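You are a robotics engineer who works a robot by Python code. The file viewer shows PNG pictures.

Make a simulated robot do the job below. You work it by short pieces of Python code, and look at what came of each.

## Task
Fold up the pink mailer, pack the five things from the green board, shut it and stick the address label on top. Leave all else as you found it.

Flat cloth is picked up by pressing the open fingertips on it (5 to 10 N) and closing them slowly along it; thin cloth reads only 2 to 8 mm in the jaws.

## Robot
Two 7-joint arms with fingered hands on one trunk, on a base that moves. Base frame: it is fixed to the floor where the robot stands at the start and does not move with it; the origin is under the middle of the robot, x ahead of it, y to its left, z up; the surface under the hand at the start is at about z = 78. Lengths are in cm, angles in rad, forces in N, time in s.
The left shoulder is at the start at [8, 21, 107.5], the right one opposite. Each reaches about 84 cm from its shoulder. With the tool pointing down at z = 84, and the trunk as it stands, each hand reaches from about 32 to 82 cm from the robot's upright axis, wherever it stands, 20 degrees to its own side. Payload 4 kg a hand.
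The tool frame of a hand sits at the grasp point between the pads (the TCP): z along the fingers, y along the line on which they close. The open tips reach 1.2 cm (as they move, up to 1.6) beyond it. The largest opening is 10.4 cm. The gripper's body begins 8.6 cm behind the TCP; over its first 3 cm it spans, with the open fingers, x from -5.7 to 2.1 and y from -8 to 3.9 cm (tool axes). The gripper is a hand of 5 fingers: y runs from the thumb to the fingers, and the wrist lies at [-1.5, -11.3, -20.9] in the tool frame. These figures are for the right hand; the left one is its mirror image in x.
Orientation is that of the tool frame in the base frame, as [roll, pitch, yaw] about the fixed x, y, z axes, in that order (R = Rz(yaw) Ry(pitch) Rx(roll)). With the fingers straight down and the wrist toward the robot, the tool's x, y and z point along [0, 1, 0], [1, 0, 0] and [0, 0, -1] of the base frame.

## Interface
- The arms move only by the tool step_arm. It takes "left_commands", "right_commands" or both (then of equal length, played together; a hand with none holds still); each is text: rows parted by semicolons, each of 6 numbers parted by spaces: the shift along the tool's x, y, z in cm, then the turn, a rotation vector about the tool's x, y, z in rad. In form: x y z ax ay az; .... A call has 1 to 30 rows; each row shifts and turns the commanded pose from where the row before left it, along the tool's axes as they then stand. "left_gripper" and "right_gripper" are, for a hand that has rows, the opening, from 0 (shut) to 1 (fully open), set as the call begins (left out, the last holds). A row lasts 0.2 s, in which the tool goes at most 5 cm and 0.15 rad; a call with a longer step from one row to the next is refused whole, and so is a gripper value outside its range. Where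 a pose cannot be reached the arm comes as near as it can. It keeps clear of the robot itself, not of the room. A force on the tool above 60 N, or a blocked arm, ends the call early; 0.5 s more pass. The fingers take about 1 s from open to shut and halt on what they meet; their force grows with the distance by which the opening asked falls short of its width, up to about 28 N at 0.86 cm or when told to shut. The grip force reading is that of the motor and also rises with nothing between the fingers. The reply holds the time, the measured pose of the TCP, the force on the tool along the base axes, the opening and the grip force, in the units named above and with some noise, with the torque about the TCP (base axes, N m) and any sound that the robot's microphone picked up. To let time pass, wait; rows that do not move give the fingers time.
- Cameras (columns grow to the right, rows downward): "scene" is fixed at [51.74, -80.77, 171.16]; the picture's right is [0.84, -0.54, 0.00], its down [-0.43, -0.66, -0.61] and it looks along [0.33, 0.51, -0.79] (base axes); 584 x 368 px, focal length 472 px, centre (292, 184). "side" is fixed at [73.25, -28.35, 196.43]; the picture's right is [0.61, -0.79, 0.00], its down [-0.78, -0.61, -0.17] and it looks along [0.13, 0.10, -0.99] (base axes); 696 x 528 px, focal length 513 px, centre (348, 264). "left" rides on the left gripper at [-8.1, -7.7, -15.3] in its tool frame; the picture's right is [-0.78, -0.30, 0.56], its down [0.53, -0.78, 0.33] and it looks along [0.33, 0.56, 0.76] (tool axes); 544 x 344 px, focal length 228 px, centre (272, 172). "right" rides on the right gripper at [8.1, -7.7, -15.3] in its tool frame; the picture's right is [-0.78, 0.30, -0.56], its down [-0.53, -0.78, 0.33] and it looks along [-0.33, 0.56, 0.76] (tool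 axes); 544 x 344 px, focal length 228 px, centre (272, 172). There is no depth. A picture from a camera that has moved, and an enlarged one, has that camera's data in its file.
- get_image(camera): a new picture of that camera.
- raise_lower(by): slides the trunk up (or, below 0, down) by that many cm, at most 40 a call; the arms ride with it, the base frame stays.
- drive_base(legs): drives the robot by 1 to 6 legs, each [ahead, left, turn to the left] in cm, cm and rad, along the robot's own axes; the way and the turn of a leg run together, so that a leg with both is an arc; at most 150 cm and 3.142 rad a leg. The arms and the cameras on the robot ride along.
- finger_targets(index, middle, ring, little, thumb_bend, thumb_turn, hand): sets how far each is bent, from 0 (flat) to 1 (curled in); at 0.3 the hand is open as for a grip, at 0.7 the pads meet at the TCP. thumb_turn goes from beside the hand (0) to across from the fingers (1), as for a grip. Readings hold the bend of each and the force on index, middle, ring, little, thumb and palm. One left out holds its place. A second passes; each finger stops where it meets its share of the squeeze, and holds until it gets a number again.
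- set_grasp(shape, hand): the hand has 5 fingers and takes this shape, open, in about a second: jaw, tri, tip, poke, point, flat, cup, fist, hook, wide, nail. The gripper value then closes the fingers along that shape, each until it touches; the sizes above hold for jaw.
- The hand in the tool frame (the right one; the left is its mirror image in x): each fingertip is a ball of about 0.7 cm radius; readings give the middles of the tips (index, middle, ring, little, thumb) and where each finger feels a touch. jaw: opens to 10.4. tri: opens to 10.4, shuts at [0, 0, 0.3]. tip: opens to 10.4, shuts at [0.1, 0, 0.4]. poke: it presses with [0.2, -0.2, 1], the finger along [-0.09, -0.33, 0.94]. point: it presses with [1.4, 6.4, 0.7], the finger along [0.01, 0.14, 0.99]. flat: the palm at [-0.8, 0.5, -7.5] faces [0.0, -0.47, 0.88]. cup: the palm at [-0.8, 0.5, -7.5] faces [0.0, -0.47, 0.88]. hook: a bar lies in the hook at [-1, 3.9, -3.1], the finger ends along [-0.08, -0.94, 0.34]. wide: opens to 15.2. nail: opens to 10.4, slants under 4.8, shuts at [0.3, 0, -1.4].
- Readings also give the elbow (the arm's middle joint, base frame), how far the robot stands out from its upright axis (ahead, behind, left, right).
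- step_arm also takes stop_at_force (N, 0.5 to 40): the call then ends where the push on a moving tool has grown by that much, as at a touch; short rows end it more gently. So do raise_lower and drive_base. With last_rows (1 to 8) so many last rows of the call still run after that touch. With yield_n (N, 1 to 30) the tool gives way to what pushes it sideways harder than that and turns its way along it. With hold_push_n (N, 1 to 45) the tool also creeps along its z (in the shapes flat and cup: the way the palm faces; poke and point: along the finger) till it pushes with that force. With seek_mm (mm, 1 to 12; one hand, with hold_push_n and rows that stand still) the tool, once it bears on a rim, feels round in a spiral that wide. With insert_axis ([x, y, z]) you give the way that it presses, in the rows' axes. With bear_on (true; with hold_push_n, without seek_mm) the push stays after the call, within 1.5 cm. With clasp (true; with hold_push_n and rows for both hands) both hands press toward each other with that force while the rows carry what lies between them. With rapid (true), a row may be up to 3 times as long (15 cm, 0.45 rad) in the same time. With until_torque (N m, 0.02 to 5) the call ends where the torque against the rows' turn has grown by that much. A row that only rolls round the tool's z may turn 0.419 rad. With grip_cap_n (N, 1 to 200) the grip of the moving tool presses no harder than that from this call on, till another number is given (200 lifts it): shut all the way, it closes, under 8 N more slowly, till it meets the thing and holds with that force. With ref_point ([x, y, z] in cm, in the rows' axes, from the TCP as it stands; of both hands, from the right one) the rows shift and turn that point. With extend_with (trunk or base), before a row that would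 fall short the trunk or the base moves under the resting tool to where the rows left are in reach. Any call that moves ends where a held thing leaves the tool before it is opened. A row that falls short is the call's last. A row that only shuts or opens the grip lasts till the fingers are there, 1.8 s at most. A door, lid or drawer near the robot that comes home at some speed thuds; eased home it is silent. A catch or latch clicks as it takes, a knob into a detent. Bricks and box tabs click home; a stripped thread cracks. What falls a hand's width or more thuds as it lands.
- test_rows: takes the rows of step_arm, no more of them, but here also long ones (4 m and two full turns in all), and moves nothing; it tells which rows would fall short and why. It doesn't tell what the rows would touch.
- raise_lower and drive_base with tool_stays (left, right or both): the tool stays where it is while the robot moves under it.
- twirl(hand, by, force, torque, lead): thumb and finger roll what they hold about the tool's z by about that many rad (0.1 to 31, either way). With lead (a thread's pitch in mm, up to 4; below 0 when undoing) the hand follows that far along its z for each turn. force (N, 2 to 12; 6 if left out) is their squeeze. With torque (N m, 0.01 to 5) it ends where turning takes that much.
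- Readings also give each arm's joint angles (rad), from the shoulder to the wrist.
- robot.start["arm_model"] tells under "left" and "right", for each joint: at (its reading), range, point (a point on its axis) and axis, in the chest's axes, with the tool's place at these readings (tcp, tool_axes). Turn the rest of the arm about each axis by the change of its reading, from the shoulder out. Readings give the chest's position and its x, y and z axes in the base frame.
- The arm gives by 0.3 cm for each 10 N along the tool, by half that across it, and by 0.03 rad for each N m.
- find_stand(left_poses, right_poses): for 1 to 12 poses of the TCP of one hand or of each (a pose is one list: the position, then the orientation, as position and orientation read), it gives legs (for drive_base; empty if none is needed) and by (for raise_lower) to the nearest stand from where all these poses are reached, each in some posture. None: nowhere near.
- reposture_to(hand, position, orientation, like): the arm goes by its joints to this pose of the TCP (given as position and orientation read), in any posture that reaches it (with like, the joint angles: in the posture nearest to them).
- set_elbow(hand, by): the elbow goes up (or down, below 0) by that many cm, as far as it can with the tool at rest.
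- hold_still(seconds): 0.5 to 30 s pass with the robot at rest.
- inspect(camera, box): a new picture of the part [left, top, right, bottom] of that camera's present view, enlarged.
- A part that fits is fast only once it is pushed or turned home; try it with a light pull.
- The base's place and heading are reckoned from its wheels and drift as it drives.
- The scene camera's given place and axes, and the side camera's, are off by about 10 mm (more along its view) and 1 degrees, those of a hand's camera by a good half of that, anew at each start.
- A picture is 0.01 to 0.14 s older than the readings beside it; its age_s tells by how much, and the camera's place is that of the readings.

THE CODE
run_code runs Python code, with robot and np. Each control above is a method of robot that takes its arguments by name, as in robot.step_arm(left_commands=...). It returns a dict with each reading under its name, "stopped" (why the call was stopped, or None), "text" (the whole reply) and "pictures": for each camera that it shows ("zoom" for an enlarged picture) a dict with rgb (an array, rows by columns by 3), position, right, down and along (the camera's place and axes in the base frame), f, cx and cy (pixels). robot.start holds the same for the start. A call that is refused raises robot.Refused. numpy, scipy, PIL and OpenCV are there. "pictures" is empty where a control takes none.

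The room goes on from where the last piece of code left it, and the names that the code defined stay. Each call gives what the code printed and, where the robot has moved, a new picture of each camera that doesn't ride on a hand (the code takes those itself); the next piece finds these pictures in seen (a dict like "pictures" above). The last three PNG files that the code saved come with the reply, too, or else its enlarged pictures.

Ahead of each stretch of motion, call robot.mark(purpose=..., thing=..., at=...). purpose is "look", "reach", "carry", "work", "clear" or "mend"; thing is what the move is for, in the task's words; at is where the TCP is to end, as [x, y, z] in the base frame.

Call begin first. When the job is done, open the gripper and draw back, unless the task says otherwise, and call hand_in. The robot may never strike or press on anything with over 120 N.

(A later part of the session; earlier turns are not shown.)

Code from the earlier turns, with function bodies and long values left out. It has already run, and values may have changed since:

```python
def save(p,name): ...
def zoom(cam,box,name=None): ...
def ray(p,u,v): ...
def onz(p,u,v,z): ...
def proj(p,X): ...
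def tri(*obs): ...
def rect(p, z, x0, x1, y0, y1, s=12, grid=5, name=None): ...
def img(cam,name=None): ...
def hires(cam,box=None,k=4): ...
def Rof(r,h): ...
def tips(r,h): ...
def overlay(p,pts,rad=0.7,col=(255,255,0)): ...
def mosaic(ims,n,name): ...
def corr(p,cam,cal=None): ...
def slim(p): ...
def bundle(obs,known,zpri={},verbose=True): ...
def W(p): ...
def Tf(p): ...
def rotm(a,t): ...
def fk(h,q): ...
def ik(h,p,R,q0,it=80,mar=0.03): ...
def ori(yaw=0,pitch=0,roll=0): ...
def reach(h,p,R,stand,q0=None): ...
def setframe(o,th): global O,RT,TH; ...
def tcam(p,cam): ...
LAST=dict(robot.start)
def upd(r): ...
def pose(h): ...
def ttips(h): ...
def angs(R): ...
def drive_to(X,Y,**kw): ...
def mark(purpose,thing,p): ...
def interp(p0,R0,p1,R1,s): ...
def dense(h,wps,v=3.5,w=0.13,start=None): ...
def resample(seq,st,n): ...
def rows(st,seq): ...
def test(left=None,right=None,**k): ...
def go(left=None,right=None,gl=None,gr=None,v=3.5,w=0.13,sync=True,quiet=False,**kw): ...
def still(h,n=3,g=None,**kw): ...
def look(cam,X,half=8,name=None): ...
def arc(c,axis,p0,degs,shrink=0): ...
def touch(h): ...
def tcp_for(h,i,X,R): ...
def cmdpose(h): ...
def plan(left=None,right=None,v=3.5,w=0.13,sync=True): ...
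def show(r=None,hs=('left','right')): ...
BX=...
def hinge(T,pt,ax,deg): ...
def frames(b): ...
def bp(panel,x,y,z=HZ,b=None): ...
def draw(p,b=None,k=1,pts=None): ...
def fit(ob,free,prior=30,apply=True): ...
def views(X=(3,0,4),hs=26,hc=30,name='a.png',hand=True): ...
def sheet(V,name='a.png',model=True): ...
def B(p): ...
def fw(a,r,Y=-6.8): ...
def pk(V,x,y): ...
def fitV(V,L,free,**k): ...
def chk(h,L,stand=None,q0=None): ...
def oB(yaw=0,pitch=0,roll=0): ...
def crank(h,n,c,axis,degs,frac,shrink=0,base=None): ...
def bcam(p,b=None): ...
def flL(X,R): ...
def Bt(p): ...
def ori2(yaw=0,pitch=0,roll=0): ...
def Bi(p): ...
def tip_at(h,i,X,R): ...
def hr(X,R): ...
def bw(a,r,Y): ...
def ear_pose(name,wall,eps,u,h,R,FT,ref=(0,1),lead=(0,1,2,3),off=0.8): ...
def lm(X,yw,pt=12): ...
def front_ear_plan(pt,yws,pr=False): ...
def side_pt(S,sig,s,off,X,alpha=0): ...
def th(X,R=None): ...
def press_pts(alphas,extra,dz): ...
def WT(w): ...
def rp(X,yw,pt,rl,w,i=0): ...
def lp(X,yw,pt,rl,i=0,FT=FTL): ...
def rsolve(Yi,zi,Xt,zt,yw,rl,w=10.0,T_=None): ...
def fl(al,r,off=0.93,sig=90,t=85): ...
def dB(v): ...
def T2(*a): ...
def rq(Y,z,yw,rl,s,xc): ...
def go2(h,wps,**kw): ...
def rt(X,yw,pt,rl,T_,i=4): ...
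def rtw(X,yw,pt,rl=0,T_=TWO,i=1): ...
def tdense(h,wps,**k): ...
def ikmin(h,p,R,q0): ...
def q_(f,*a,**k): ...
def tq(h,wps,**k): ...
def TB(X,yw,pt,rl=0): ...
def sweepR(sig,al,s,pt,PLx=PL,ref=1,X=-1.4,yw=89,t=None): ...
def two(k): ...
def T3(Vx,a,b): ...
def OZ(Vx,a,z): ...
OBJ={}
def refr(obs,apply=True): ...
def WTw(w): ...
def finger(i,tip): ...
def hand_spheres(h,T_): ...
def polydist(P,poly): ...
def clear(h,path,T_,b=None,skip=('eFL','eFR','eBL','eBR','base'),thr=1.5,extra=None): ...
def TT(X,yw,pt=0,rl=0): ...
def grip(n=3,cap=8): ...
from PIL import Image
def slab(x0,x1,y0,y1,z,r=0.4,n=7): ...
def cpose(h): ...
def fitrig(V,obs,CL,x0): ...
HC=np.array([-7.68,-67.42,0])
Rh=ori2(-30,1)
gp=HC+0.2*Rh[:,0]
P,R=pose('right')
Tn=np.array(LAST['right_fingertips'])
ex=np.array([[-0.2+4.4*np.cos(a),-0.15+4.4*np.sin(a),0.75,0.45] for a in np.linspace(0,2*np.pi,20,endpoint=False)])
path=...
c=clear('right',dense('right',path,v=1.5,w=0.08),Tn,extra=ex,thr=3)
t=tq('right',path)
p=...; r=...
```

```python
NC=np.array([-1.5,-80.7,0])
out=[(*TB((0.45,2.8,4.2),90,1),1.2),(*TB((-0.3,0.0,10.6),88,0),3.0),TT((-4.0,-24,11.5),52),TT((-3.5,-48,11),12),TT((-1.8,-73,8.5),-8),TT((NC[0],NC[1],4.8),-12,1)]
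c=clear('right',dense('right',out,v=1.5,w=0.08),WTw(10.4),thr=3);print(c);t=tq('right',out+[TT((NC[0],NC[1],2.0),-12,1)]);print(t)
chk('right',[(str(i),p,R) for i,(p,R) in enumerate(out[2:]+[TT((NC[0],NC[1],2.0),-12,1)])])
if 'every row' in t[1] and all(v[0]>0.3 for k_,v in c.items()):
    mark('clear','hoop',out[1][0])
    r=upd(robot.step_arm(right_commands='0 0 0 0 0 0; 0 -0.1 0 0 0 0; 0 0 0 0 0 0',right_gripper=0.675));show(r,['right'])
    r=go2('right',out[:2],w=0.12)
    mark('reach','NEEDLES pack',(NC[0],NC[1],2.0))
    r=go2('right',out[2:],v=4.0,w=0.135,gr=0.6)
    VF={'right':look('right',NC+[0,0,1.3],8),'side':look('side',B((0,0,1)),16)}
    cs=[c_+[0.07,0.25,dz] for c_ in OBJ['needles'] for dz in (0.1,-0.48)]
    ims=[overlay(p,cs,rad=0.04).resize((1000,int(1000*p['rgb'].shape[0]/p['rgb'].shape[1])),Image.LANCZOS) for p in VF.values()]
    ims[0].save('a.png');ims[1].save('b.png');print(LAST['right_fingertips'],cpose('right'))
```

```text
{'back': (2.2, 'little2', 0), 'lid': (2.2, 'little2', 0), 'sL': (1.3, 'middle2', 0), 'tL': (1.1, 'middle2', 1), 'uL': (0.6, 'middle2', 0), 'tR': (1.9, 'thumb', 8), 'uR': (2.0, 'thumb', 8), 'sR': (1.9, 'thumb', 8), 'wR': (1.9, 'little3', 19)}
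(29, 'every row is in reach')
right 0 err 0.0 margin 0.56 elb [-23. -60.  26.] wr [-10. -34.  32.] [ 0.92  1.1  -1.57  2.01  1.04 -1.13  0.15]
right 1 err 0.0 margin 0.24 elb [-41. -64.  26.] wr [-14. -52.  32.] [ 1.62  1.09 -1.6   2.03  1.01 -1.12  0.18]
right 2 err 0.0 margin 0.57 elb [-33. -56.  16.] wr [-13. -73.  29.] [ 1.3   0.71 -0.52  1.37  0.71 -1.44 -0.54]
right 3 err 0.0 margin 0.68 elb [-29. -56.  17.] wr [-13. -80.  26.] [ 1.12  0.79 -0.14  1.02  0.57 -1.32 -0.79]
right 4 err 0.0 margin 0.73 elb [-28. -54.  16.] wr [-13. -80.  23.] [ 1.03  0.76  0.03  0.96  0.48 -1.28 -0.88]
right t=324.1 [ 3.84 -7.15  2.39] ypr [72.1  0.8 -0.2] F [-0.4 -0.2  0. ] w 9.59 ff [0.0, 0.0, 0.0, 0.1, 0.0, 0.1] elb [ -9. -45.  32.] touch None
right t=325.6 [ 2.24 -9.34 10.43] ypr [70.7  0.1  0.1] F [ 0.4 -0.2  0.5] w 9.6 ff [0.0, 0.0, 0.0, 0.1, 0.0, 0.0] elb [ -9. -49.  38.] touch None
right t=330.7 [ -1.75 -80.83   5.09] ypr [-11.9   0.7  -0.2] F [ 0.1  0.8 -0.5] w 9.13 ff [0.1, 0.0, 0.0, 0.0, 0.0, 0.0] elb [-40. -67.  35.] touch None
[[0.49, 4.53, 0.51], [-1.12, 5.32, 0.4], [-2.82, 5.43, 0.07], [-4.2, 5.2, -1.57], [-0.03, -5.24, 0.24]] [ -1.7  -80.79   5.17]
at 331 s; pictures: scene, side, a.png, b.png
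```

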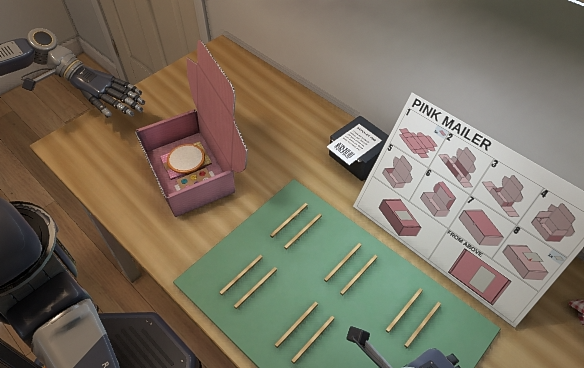

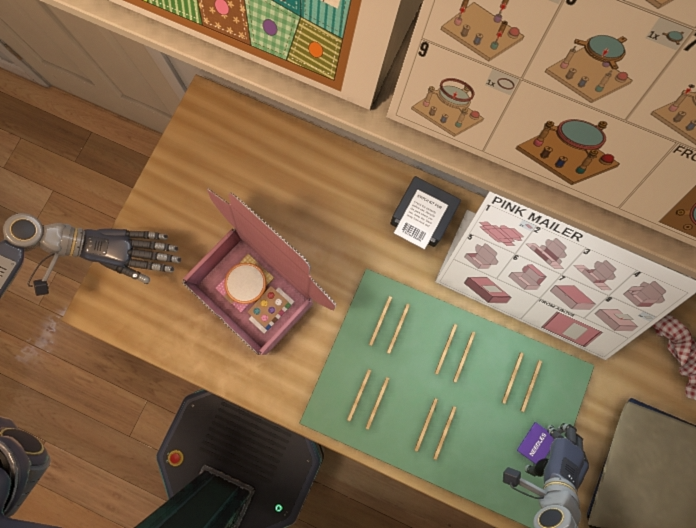

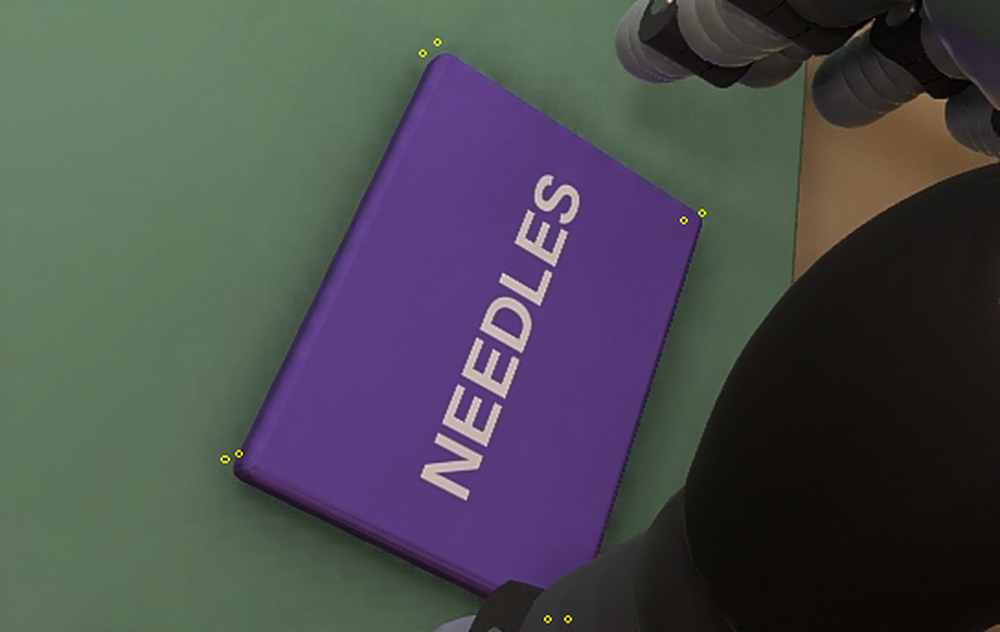

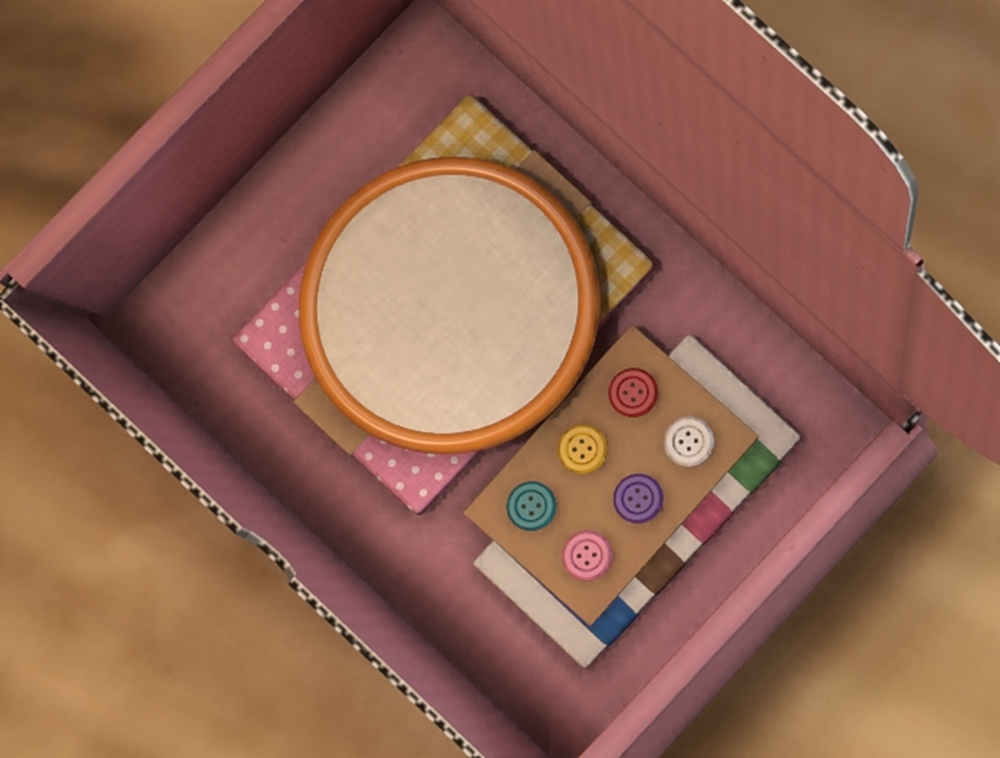

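```python
NC=np.array([-1.65,-80.77,0]);Rh=ori2(-12,1);gp=NC+0.25*Rh[:,0]+0.1*Rh[:,1];gp[2]=1.95
r=go(right=[(gp+[0,0,1.1],Rh,0.9)],gr=0.67)
print(LAST['right_fingertips'])
if LAST['right_fingertips'][0][1]>4.7:
    r=go(right=[(gp,Rh,0.4)])
print(ttips('right').round(2),cpose('right'))
p=look('right',NC+[0,0,1.5],9);overlay(p,list(ttips('right')),rad=0.7).save('a.png')
```

```text
right t=331.8 [ -1.4  -80.36   2.84] ypr [-12.1   1.2  -0. ] F [ 0.5 -0.3 -0.2] w 10.26 ff [0.0, 0.0, 0.0, 0.1, 0.1, 0.1] elb [-39. -67.  33.] touch None
[[0.54, 5.25, 0.49], [-1.07, 5.78, 0.34], [-2.84, 5.93, 0.05], [-4.37, 5.65, -1.94], [0.0, -5.93, 0.21]]
right t=332.6 [ -1.6  -80.63   2.13] ypr [-12.1   1.2  -0. ] F [-0.2 -0.8  0.8] w 10.26 ff [0.0, 0.0, 0.0, 0.0, 0.1, 0.0] elb [-39. -67.  33.] touch None
[[  3.66 -81.2    1.75]
 [  3.84 -82.89   1.91]
 [  3.61 -84.65   2.2 ]
 [  2.97 -86.07   4.19]
 [ -7.39 -79.39   1.8 ]] [ -1.46 -80.49   2.18]
at 333 s; pictures: scene, side, a.png
```

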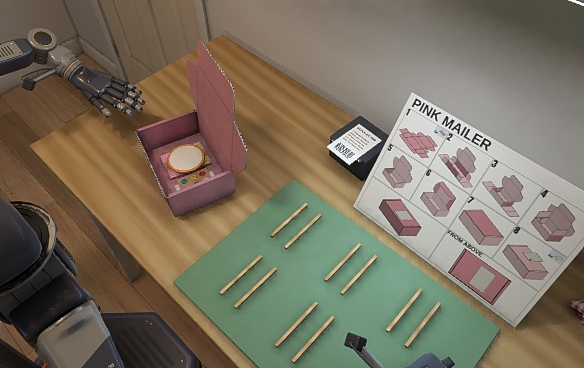

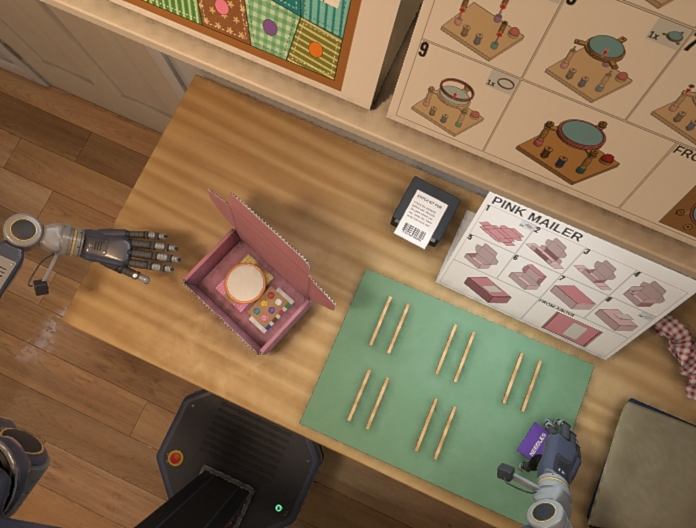

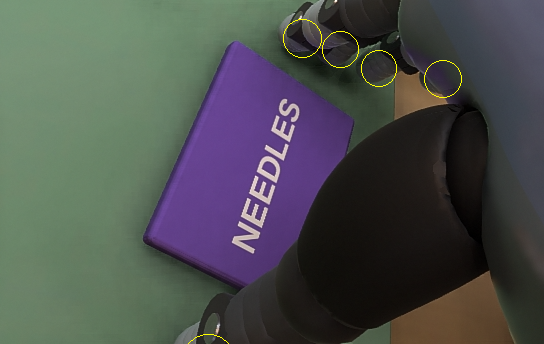

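```python
r=upd(robot.step_arm(right_commands='0 0 0.2 0 0 0'));show(r,['right'])
r=upd(robot.step_arm(right_commands='; '.join(['0 0 0 0 0 0']*8),right_gripper=0.0,grip_cap_n=8));show(r,['right']);print(LAST['right_gripper_force'],ttips('right').round(2),LAST['right_fingertips'])
p=look('right',NC+[0,0,1.5],9);overlay(p,list(ttips('right')),rad=0.7).save('a.png')
```

```text
right t=333.4 [ -1.54 -80.56   1.9 ] ypr [-12.1   1.2  -0. ] F [-0.8 -0.2  0.8] w 10.26 ff [0.0, 0.1, 0.1, 0.1, 0.4, 0.0] elb [-39. -67.  33.] touch [(4, array([ -7.26, -79.32,   0.85]))]
right t=335.2 [ -1.62 -80.61   2.09] ypr [-12.    0.7  -0.1] F [-3.1 -0.1  5.8] w 7.93 ff [0.1, 2.0, 0.1, 0.0, 7.0, 0.0] elb [-39. -67.  33.] touch [(1, array([  1.94, -82.5 ,   1.57])), (4, array([ -5.91, -79.43,   1.15]))]
8.0 [[  3.53 -81.12   1.62]
 [  2.45 -82.52   1.74]
 [  2.19 -84.31   2.09]
 [  1.95 -85.68   3.59]
 [ -5.86 -79.7    1.65]] [[0.58, 5.14, 0.53], [-1.02, 4.38, 0.4], [-2.82, 4.5, 0.05], [-4.21, 4.57, -1.44], [0.01, -4.34, 0.39]]
at 335 s; pictures: scene, side, a.png
```

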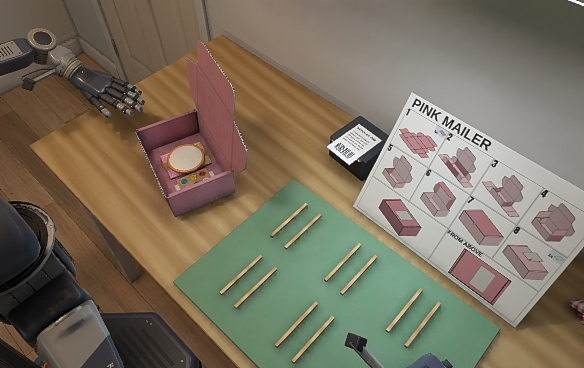

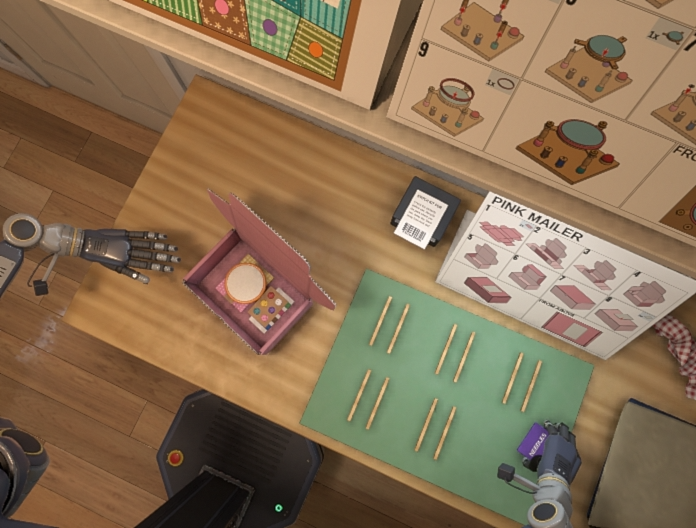

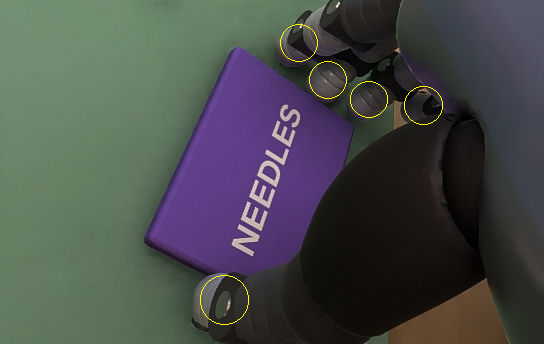

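```python
print(LAST['right_bend'])
r=upd(robot.step_arm(right_commands='0 0 -0.15 0 0 0; 0 0 0 0 0 0; 0 0 0 0 0 0'));show(r,['right']);print(LAST['right_gripper_force'],ttips('right').round(2),LAST['right_fingertips'],LAST['right_bend'])
p=look('right',ttips('right')[0]+[0,0,2],6);overlay(p,list(ttips('right')),rad=0.7).resize((1088,688),Image.LANCZOS).save('a.png')
```

```text
[0.35, 0.42, 0.41, 0.42, 0.41, 0.99]
right t=335.9 [ -1.5  -80.71   2.05] ypr [-12.1   0.8  -0. ] F [-2.1  0.9  2. ] w 7.92 ff [0.1, 2.7, 0.1, 0.0, 5.5, 0.0] elb [-39. -67.  33.] touch [(1, array([  2.09, -82.59,   1.55])), (4, array([ -5.34, -79.65,   1.25]))]
8.5 [[  3.49 -81.21   1.64]
 [  2.57 -82.63   1.71]
 [  2.31 -84.41   2.07]
 [  2.07 -85.78   3.56]
 [ -5.51 -79.82   1.62]] [[0.56, 4.98, 0.48], [-1.02, 4.38, 0.4], [-2.82, 4.5, 0.05], [-4.21, 4.57, -1.44], [0.03, -4.11, 0.37]] [0.35, 0.41, 0.41, 0.42, 0.42, 0.99]
at 336 s; pictures: scene, side, a.png
```

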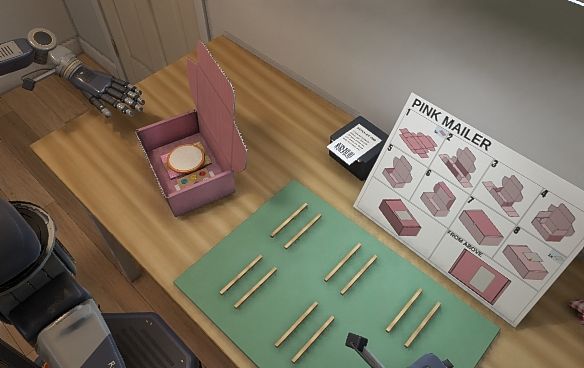

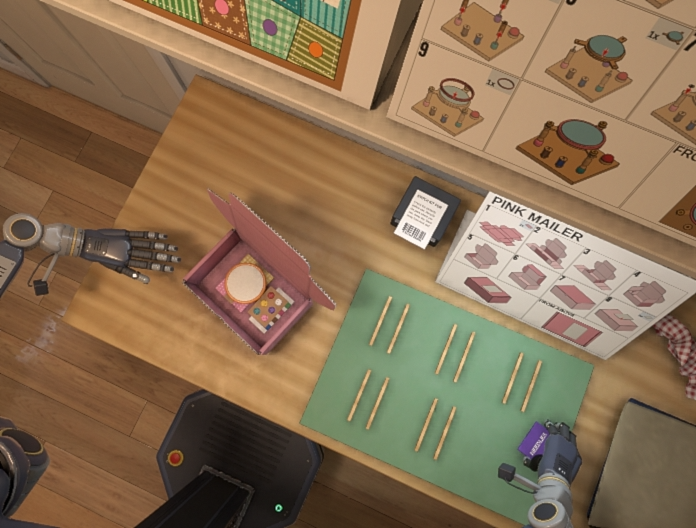

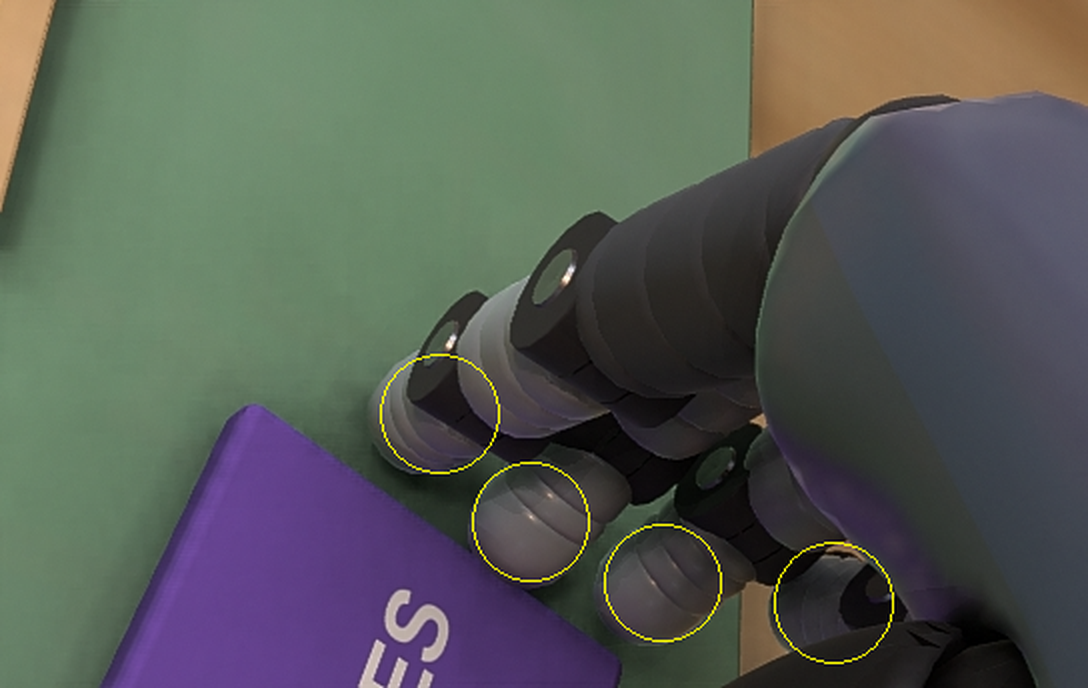

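```python
mark('carry','NEEDLES pack',B((0.5,2.6,3.2)))
P,R=pose('right')
r=go(right=[(P+[0,0,0.5],R,0.17),(P+[0,0,1.6],R,0.4)])
print(LAST['right_gripper_force'],ttips('right').round(2),LAST['right_fingertips'],LAST['right_bend'])
p=look('right',NC+[0,0,2.5],9);overlay(p,list(ttips('right')),rad=0.7).save('a.png')
```

```text
right t=337.4 [ -1.64 -80.69   3.6 ] ypr [-12.    1.1  -0. ] F [-0.3 -0.7 -0.7] w 7.22 ff [0.4, 4.9, 0.1, 0.0, 4.7, 0.0] elb [-39. -67.  34.] touch [(0, array([  2.87, -81.08,   2.58])), (1, array([  2.53, -82.46,   2.5 ])), (4, array([ -4.54, -80.08,   3.13]))]
7.5 [[  3.08 -81.12   3.06]
 [  2.44 -82.6    3.29]
 [  1.79 -84.31   3.58]
 [  1.67 -85.68   4.95]
 [ -5.2  -79.92   3.2 ]] [[0.56, 4.7, 0.63], [-1.02, 4.38, 0.4], [-2.83, 4.11, 0.1], [-4.19, 4.3, -1.27], [0.01, -3.65, 0.33]] [0.38, 0.42, 0.44, 0.45, 0.46, 0.99]
at 337 s; pictures: scene, side, a.png
```

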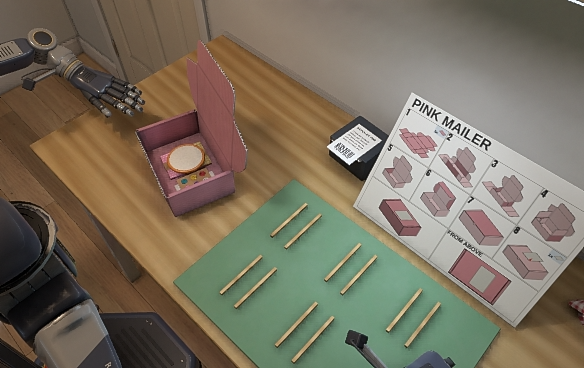

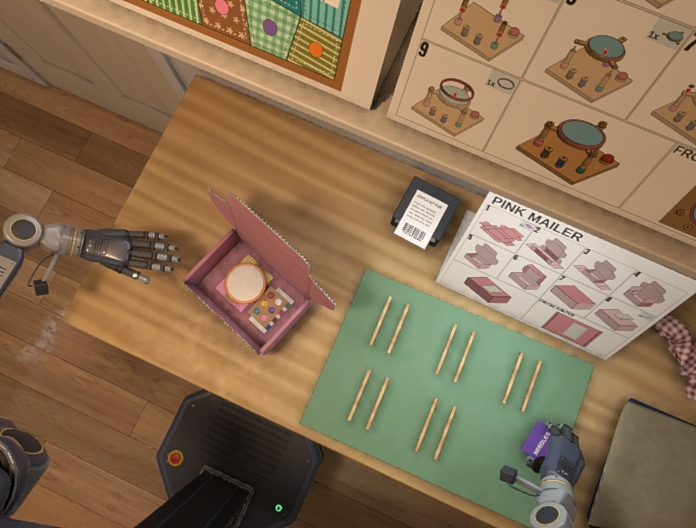

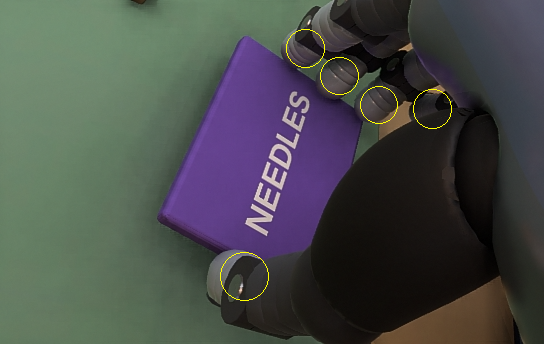

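```python
V={'right':look('right',ttips('right')[1],4),'right2':look('right',ttips('right')[4],4),'side':look('side',NC+[0,0,3],8),'r3':look('right',NC+[0,0,2.5],8)}
sheet(V,'a.png',model=False)
print(LAST['text'][LAST['text'].find('right_position'):][:700])
```

```text
right_position: [82.75, -72.9, 81.6]
right_orientation: [3.122, 0.0, 1.585]
right_ft_force: [-0.1, -0.7, -0.7]
right_wrist_torque: [0.0, 0.0, 0.0]
right_width: 7.22
right_gripper_force: 7.5
right_shape: wide
right_bend: [0.38, 0.42, 0.44, 0.45, 0.46, 0.99]
right_finger forces: [0.4, 4.9, 0.1, 0.0, 4.7, 0.0]
right_fingertips: [[0.56, 4.7, 0.63], [-1.02, 4.38, 0.4], [-2.83, 4.11, 0.1], [-4.19, 4.3, -1.27], [0.01, -3.65, 0.33]]
right_touch: [[0.56, 4.47, 1.11], [-0.86, 4.42, 1.19], -, -, [-0.01, -2.97, 0.41]]
right_joint angles: [1.567, 1.367, -1.829, 1.007, 1.861, -0.627, -0.52]
right_elbow: [43.04, -68.25, 111.95]
right joints allow a turn about the tool's z of: [0.175, -0.873]
trunk travel l
at 337 s; pictures: a.png
```

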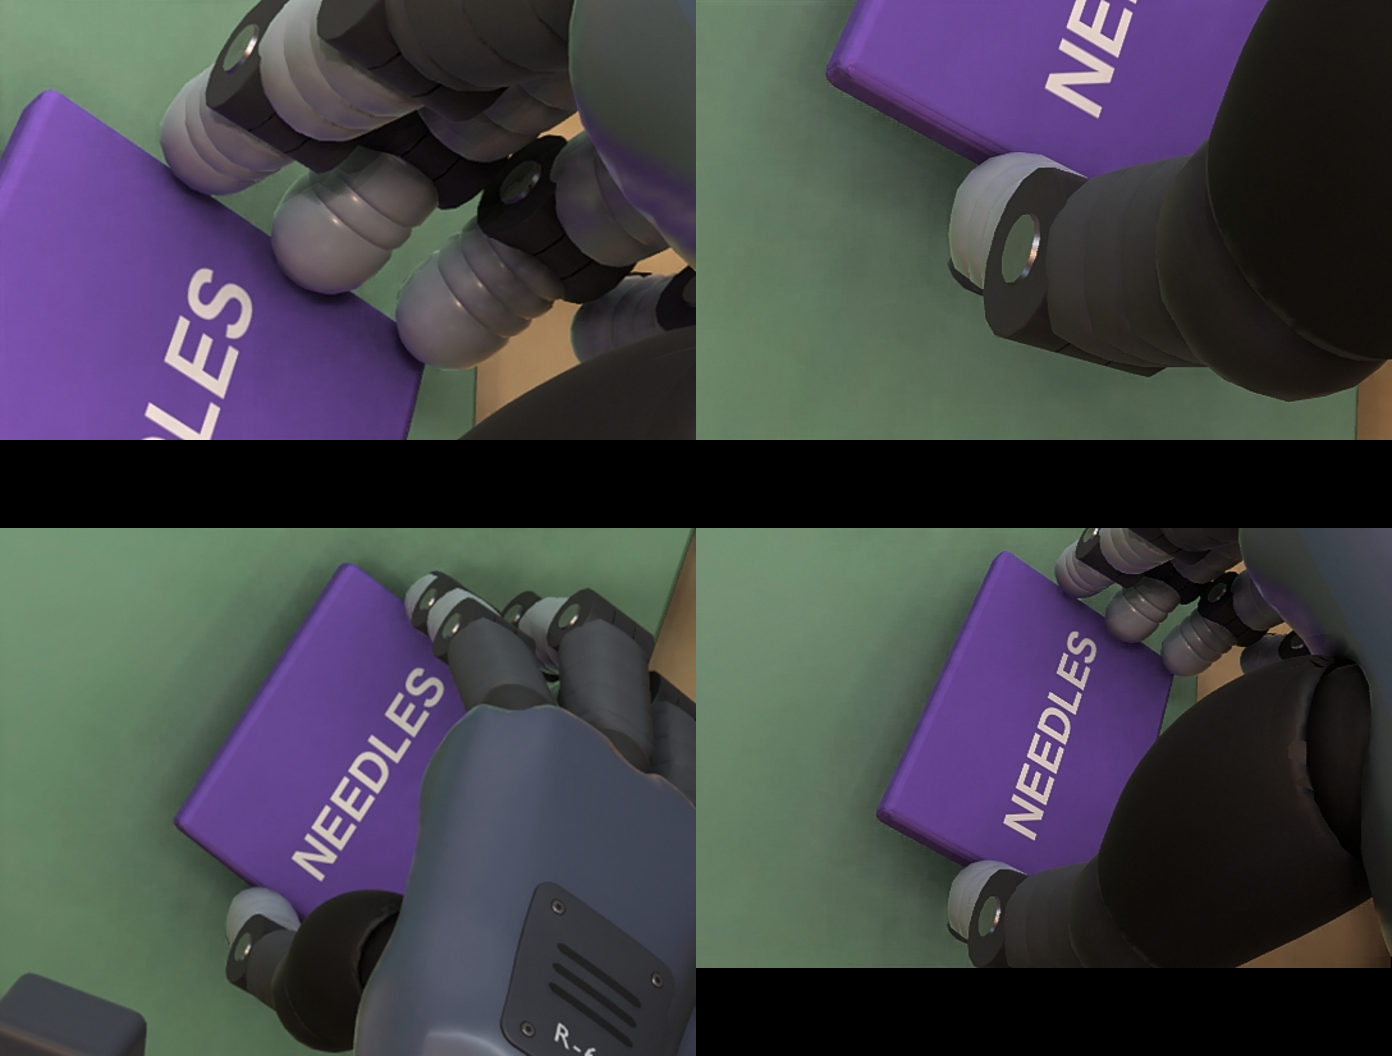

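```python
path=[(*TT((-1.5,-76,4.5),-8,1),1.5),(*TT((-2.0,-62,4.7),6,1),2.4),(*TT((-3.5,-46,5.0),25,1),2.4)]
print(tq('right',path))
r=go(right=path,w=0.1)
print(LAST['right_gripper_force'],LAST['right_fingertips'],LAST['right_bend'])
print(LAST['text'][LAST['text'].find('right_touch'):][:100])
p=look('right',pose('right')[0]-[0,0,1],8,'a.png')
```

```text
(17, 'every row is in reach')
right t=341.4 [ -3.21 -45.77   5.07] ypr [24.7  1.1  0.1] F [-0.4  0.8  1. ] w 7.22 ff [0.2, 4.7, 0.1, 0.0, 4.6, 0.0] elb [-36. -68.  38.] touch [(0, array([  0.64, -43.32,   3.88])), (1, array([  1.1 , -44.68,   3.96])), (4, array([ -5.95, -46.96,   4.55]))]
8.1 [[0.56, 4.7, 0.63], [-1.02, 4.38, 0.4], [-2.83, 4.11, 0.1], [-4.19, 4.3, -1.27], [0.01, -3.65, 0.33]] [0.38, 0.42, 0.44, 0.45, 0.46, 0.99]
right_touch: [[0.61, 4.5, 1.28], [-0.82, 4.35, 1.19], -, -, [0.06, -3.0, 0.46]]
right_joint angles:
at 341 s; pictures: scene, side, a.png
```

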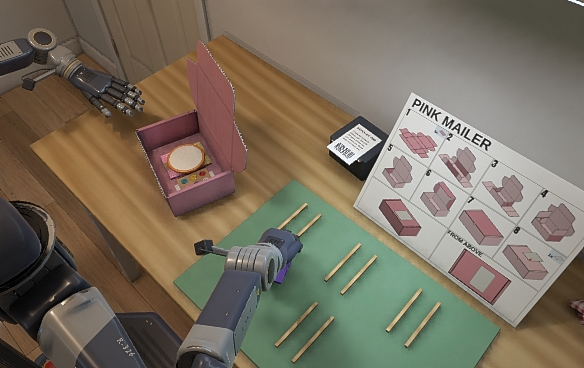

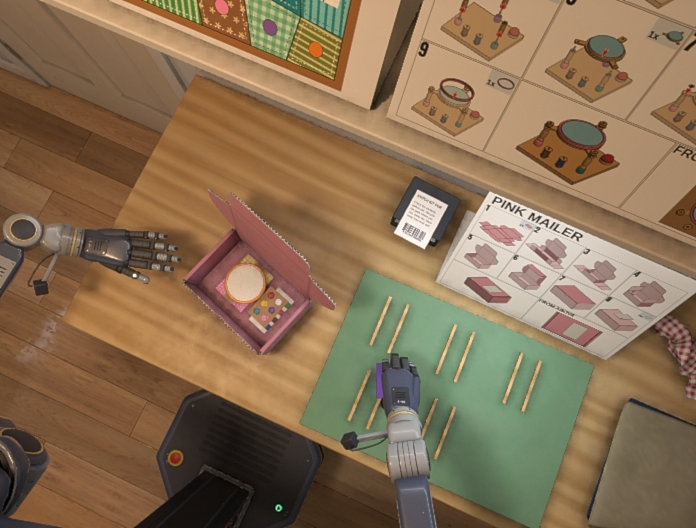

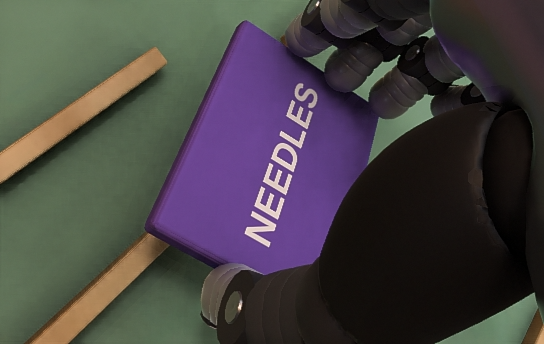

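```python
Tn=np.array(LAST['right_fingertips']);ex=slab(-3.2,2.6,-3,4.4,1.2,r=0.5)
path=[TT((-4.6,-35,10.5),44,2),TT((-4.2,-24,11.8),62,3),TB((-0.2,-1,11.2),88,5),(*TB((0.2,1.6,7),90,6),2.0),(*TB((0.25,1.9,3.4),90,6),1.1)]
c=clear('right',dense('right',path,v=1.5,w=0.08),Tn,extra=ex,thr=3);print(c,clear('right',[path[-1][:2]],WTw(9.4),thr=3));t=tq('right',path);print(t)
if min([v[0] for v in c.values()]+[3])>0.8 and 'every row' in t[1]:
    r=go(right=path,v=2.6,w=0.1)
    print(LAST['right_gripper_force'],LAST['right_fingertips'],Bi(pose('right')[0]))
    p=img('right','h.png')
```

```text
{'sR': (1.7, 'held', 20), 'tR': (1.6, 'held', 21), 'uR': (1.6, 'held', 21), 'back': (2.5, 'little2', 33), 'lid': (2.5, 'palm', 33), 'tL': (2.8, 'middle2', 33), 'uL': (2.7, 'middle2', 33)} {'back': (2.5, 'little2', 0), 'lid': (2.5, 'palm', 0), 'sL': (2.7, 'middle2', 0), 'tL': (2.5, 'middle2', 0), 'uL': (2.1, 'middle2', 0)}
(20, 'every row is in reach')
right t=346.4 [ 3.   -7.84  3.58] ypr [72.5  6.2  0.2] F [-0.3 -0.   4.6] w 6.98 ff [1.0, 5.3, 0.1, 0.0, 8.9, 0.0] elb [-11. -48.  32.] touch [(0, array([ 3.79, -3.28,  2.92])), (1, array([ 5.1 , -3.85,  2.78])), (4, array([  2.1 , -10.97,   2.73]))]
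7.9 [[0.62, 4.52, 0.54], [-1.02, 4.38, 0.4], [-2.85, 4.03, 0.03], [-4.2, 4.12, -1.17], [0.01, -3.65, 0.33]] [-0.01  1.76  3.58]
at 346 s; pictures: scene, side, h.png
```

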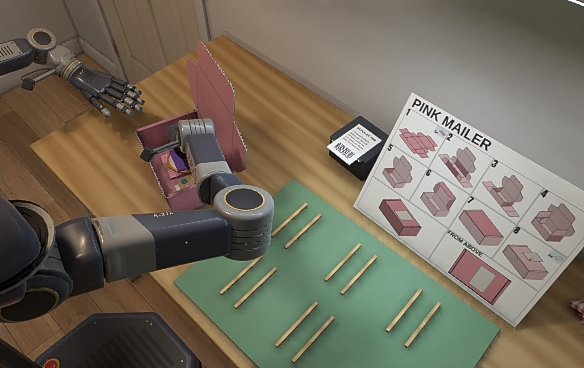

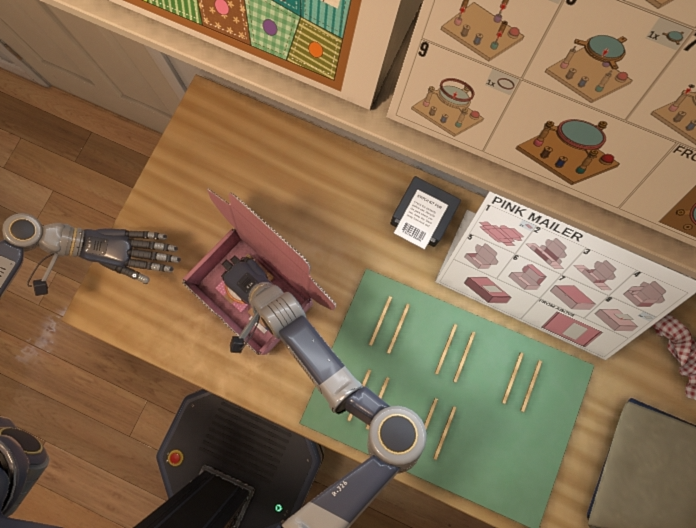

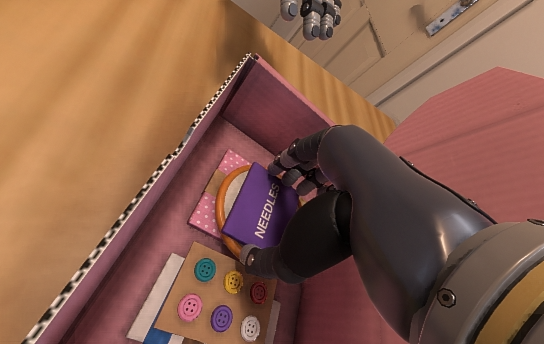

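```python
FL=np.array(LAST['left_fingertips']);FR=FL*[-1,1,1]
def hp(X,yw,pt,rl,T_,i):
    R=ori2(BX['yaw']+yw,pt,rl);p=B(X)-R@T_[i];return p,R
def btips(p,R,T_): return Bi(p+T_@R.T)
for yw in (40,55,70):
    p,R=hp((-8.1+3.2*np.cos(np.radians(yw)),0.8+3.2*np.sin(np.radians(yw)),8.55),yw,22,0,FR,1)
    print(yw,Bi(p).round(1),btips(p,R,FR).round(1).tolist())
    print(clear('right',[(p,R)],FR,thr=3))
    chk('right',[('hold',p,R)])
    print(tq('right',[TB((-0.3,0.5,10.5),88,6),TB((-8,-6,12),(yw+88)/2,15),(p+[0,0,3],R),(p,R)]))
S,N=hand_spheres('left',FL);print([(n,s.round(1).tolist()) for n,s in zip(N,S) if n in('thenar','thumb')])
```

```text
40 [-13.3  -2.1   2.7] [[-7.9, 3.8, 8.6], [-5.6, 2.9, 8.5], [-5.0, 0.5, 8.6], [-5.5, -2.7, 8.9], [-13.1, 3.2, 9.2]]
{'front': (-0.0, 'index3', 0)}
right hold err 0.0 margin 0.59 elb [-28. -45.  12.] wr [-27. -16.  18.] [ 0.54  0.39 -1.98  1.87 -0.58 -1.27  1.21]
(12, 'every row is in reach')
55 [-12.4  -3.4   2.7] [[-8.7, 3.8, 8.6], [-6.3, 3.4, 8.5], [-5.1, 1.3, 8.6], [-4.7, -2.0, 8.9], [-13.6, 1.8, 9.2]]
{'front': (0.0, 'index3', 0)}
right hold err 0.0 margin 0.43 elb [-24. -51.  16.] wr [-24. -21.  18.] [ 0.72  0.65 -2.14  1.95 -0.37 -0.98  1.16]
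(10, 'every row is in reach')
70 [-11.2  -4.3   2.7] [[-9.4, 3.6, 8.6], [-7.0, 3.8, 8.5], [-5.3, 2.1, 8.6], [-4.1, -1.0, 8.9], [-13.6, 0.4, 9.2]]
{'front': (0.4, 'middle3', 0), 'sR': (2.0, 'palm', 0), 'tR': (1.8, 'palm', 0), 'uR': (1.8, 'palm', 0)}
right hold err 0.0 margin 0.45 elb [-27. -55.  17.] wr [-19. -26.  18.] [ 0.95  0.69 -2.11  1.94  0.04 -0.61  0.65]
(10, 'every row is in reach')
[('thenar', [-0.5, -3.3, -8.6, 2.0]), ('thenar', [-1.0, -2.0, -8.0, 1.8]), ('thenar', [-1.5, -0.8, -7.4, 1.7]), ('thenar', [-2.0, 0.5, -6.8, 1.5]), ('thumb', [-2.0, 0.5, -6.8, 1.2]), ('thumb', [-2.4, 1.5, -6.4, 1.1]), ('thumb', [-2.8, 2.6, -6.0, 1.0]), ('thumb', [-3.2, 3.6, -5.5, 0.9]), ('thumb', [-3.6, 4.7, -5.1, 0.9]), ('thumb', [-3.9, 5.7, -4.7, 0.8])]
at 346 s; pictures: scene, side
```

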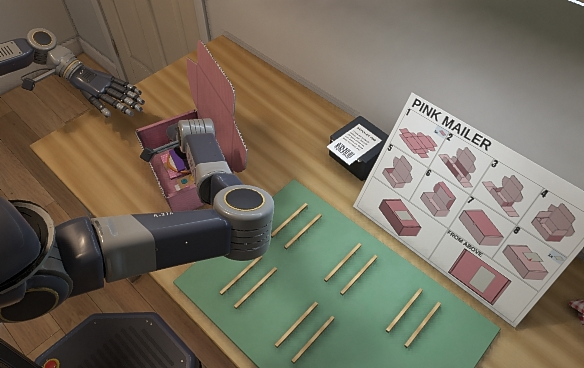

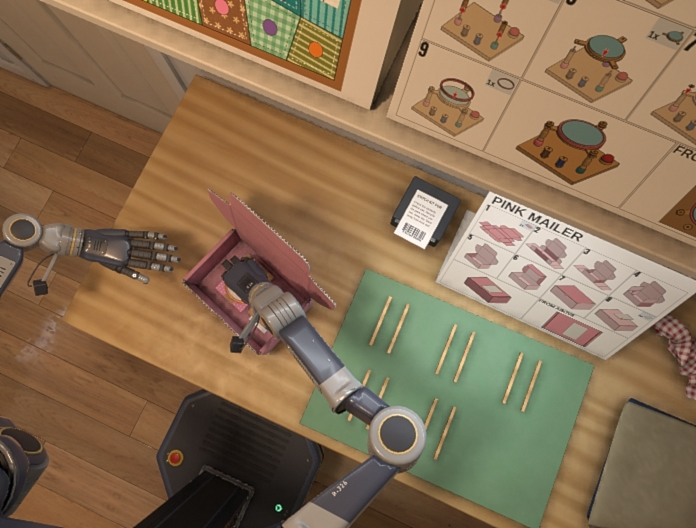

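```python
for pt in (22,25,27,29):
    p,R=hp((-8.1+4.6*0.707,1.2+4.6*0.707,8.6),45,pt,0,FR,1)
    S,N=hand_spheres('right',FR);X=Bi(p+S[:,:3]@R.T);o={}
    for x,s,n in zip(X,S,N):
        if abs(x[0]+8.1)<0.8: o[n[:-1]]=min(o.get(n[:-1],(99,))+(),(round(x[2]-s[3],2),round(x[1],1)))
    print(pt,o)
out=[(*TB((0.0,1.5,5.8),90,6),1.2),(*TB((-1.0,0.0,11),84,9),3.0),TB((-9.0,-2.5,11.5),52,20)]
print(clear('right',dense('right',out,v=1.5,w=0.08),WTw(9.2),thr=3),clear('right',[out[-1]],FR,thr=4));print(tq('right',out))
mark('clear','NEEDLES pack',out[-1][0])
r=upd(robot.step_arm(right_commands='0 0 -0.1 0 0 0; 0 0 -0.1 0 0 0; 0 0 0 0 0 0',right_gripper=0.6));show(r,['right'])
r=go2('right',out,w=0.12)
mark('reach','pink mailer (front wall, to hold the box)',hp((-4.85,4.45,8.6),45,26,0,FR,1)[0])
r=upd(robot.set_grasp(shape='flat',hand='right'));show(r,['right']);print(LAST['right_fingertips'],LAST['right_bend'])
V={'side':look('side',B((2,0,10)),22),'scene':look('scene',B((2,0,14)),26)}
sheet(V,'a.png')
```

```text
22 {'index': (np.float64(7.89), np.float64(4.5)), 'middle': (np.float64(8.57), np.float64(1.6)), 'ring': (np.float64(8.81), np.float64(-1.8)), 'little': (np.float64(8.64), np.float64(-4.6))}
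25 {'index': (np.float64(7.77), np.float64(3.8)), 'middle': (np.float64(8.35), np.float64(1.6)), 'ring': (np.float64(8.45), np.float64(-1.8)), 'little': (np.float64(8.15), np.float64(-4.6))}
27 {'index': (np.float64(7.66), np.float64(3.8)), 'middle': (np.float64(8.21), np.float64(1.6)), 'ring': (np.float64(8.2), np.float64(-1.8)), 'little': (np.float64(7.83), np.float64(-4.6))}
29 {'index': (np.float64(7.55), np.float64(3.8)), 'middle': (np.float64(8.06), np.float64(0.8)), 'ring': (np.float64(7.95), np.float64(-1.8)), 'little': (np.float64(7.51), np.float64(-4.6))}
{'back': (2.9, 'little3', 0), 'lid': (2.9, 'little3', 0), 'tL': (2.5, 'middle2', 1), 'uL': (2.4, 'middle2', 0), 'front': (0.9, 'thumb', 8)} {}
(9, 'every row is in reach')
right t=348.2 [ 2.97 -7.82  3.52] ypr [72.5  6.2  0.2] F [-0.9  0.7 -0.5] w 9.18 ff [0.1, 0.1, 0.0, 0.0, 0.0, 0.0] elb [-10. -48.  31.] touch None
right t=350.5 [-6.87 -9.54 11.91] ypr [34.1 19.9 -0.1] F [-0.4  0.1  0.2] w 9.18 ff [0.0, 0.0, 0.0, 0.0, 0.0, 0.0] elb [-16. -50.  23.] touch None
right t=351.4 [-6.86 -9.51 11.9 ] ypr [34.4 19.9 -0.2] F [ 0.4  0.1 -0.1] w 9.62 ff [0.0, 0.0, 0.1, 0.0, 0.0, 0.1] elb [-15. -50.  23.] touch None
[[1.18, 9.44, -2.1], [-1.09, 10.42, -1.63], [-3.19, 9.17, -1.79], [-5.35, 7.27, -3.22], [4.52, 5.39, -4.55]] [0.03, 0.01, 0.05, 0.03, 0.34, 0.1]
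at 351 s; pictures: scene, side, a.png
```

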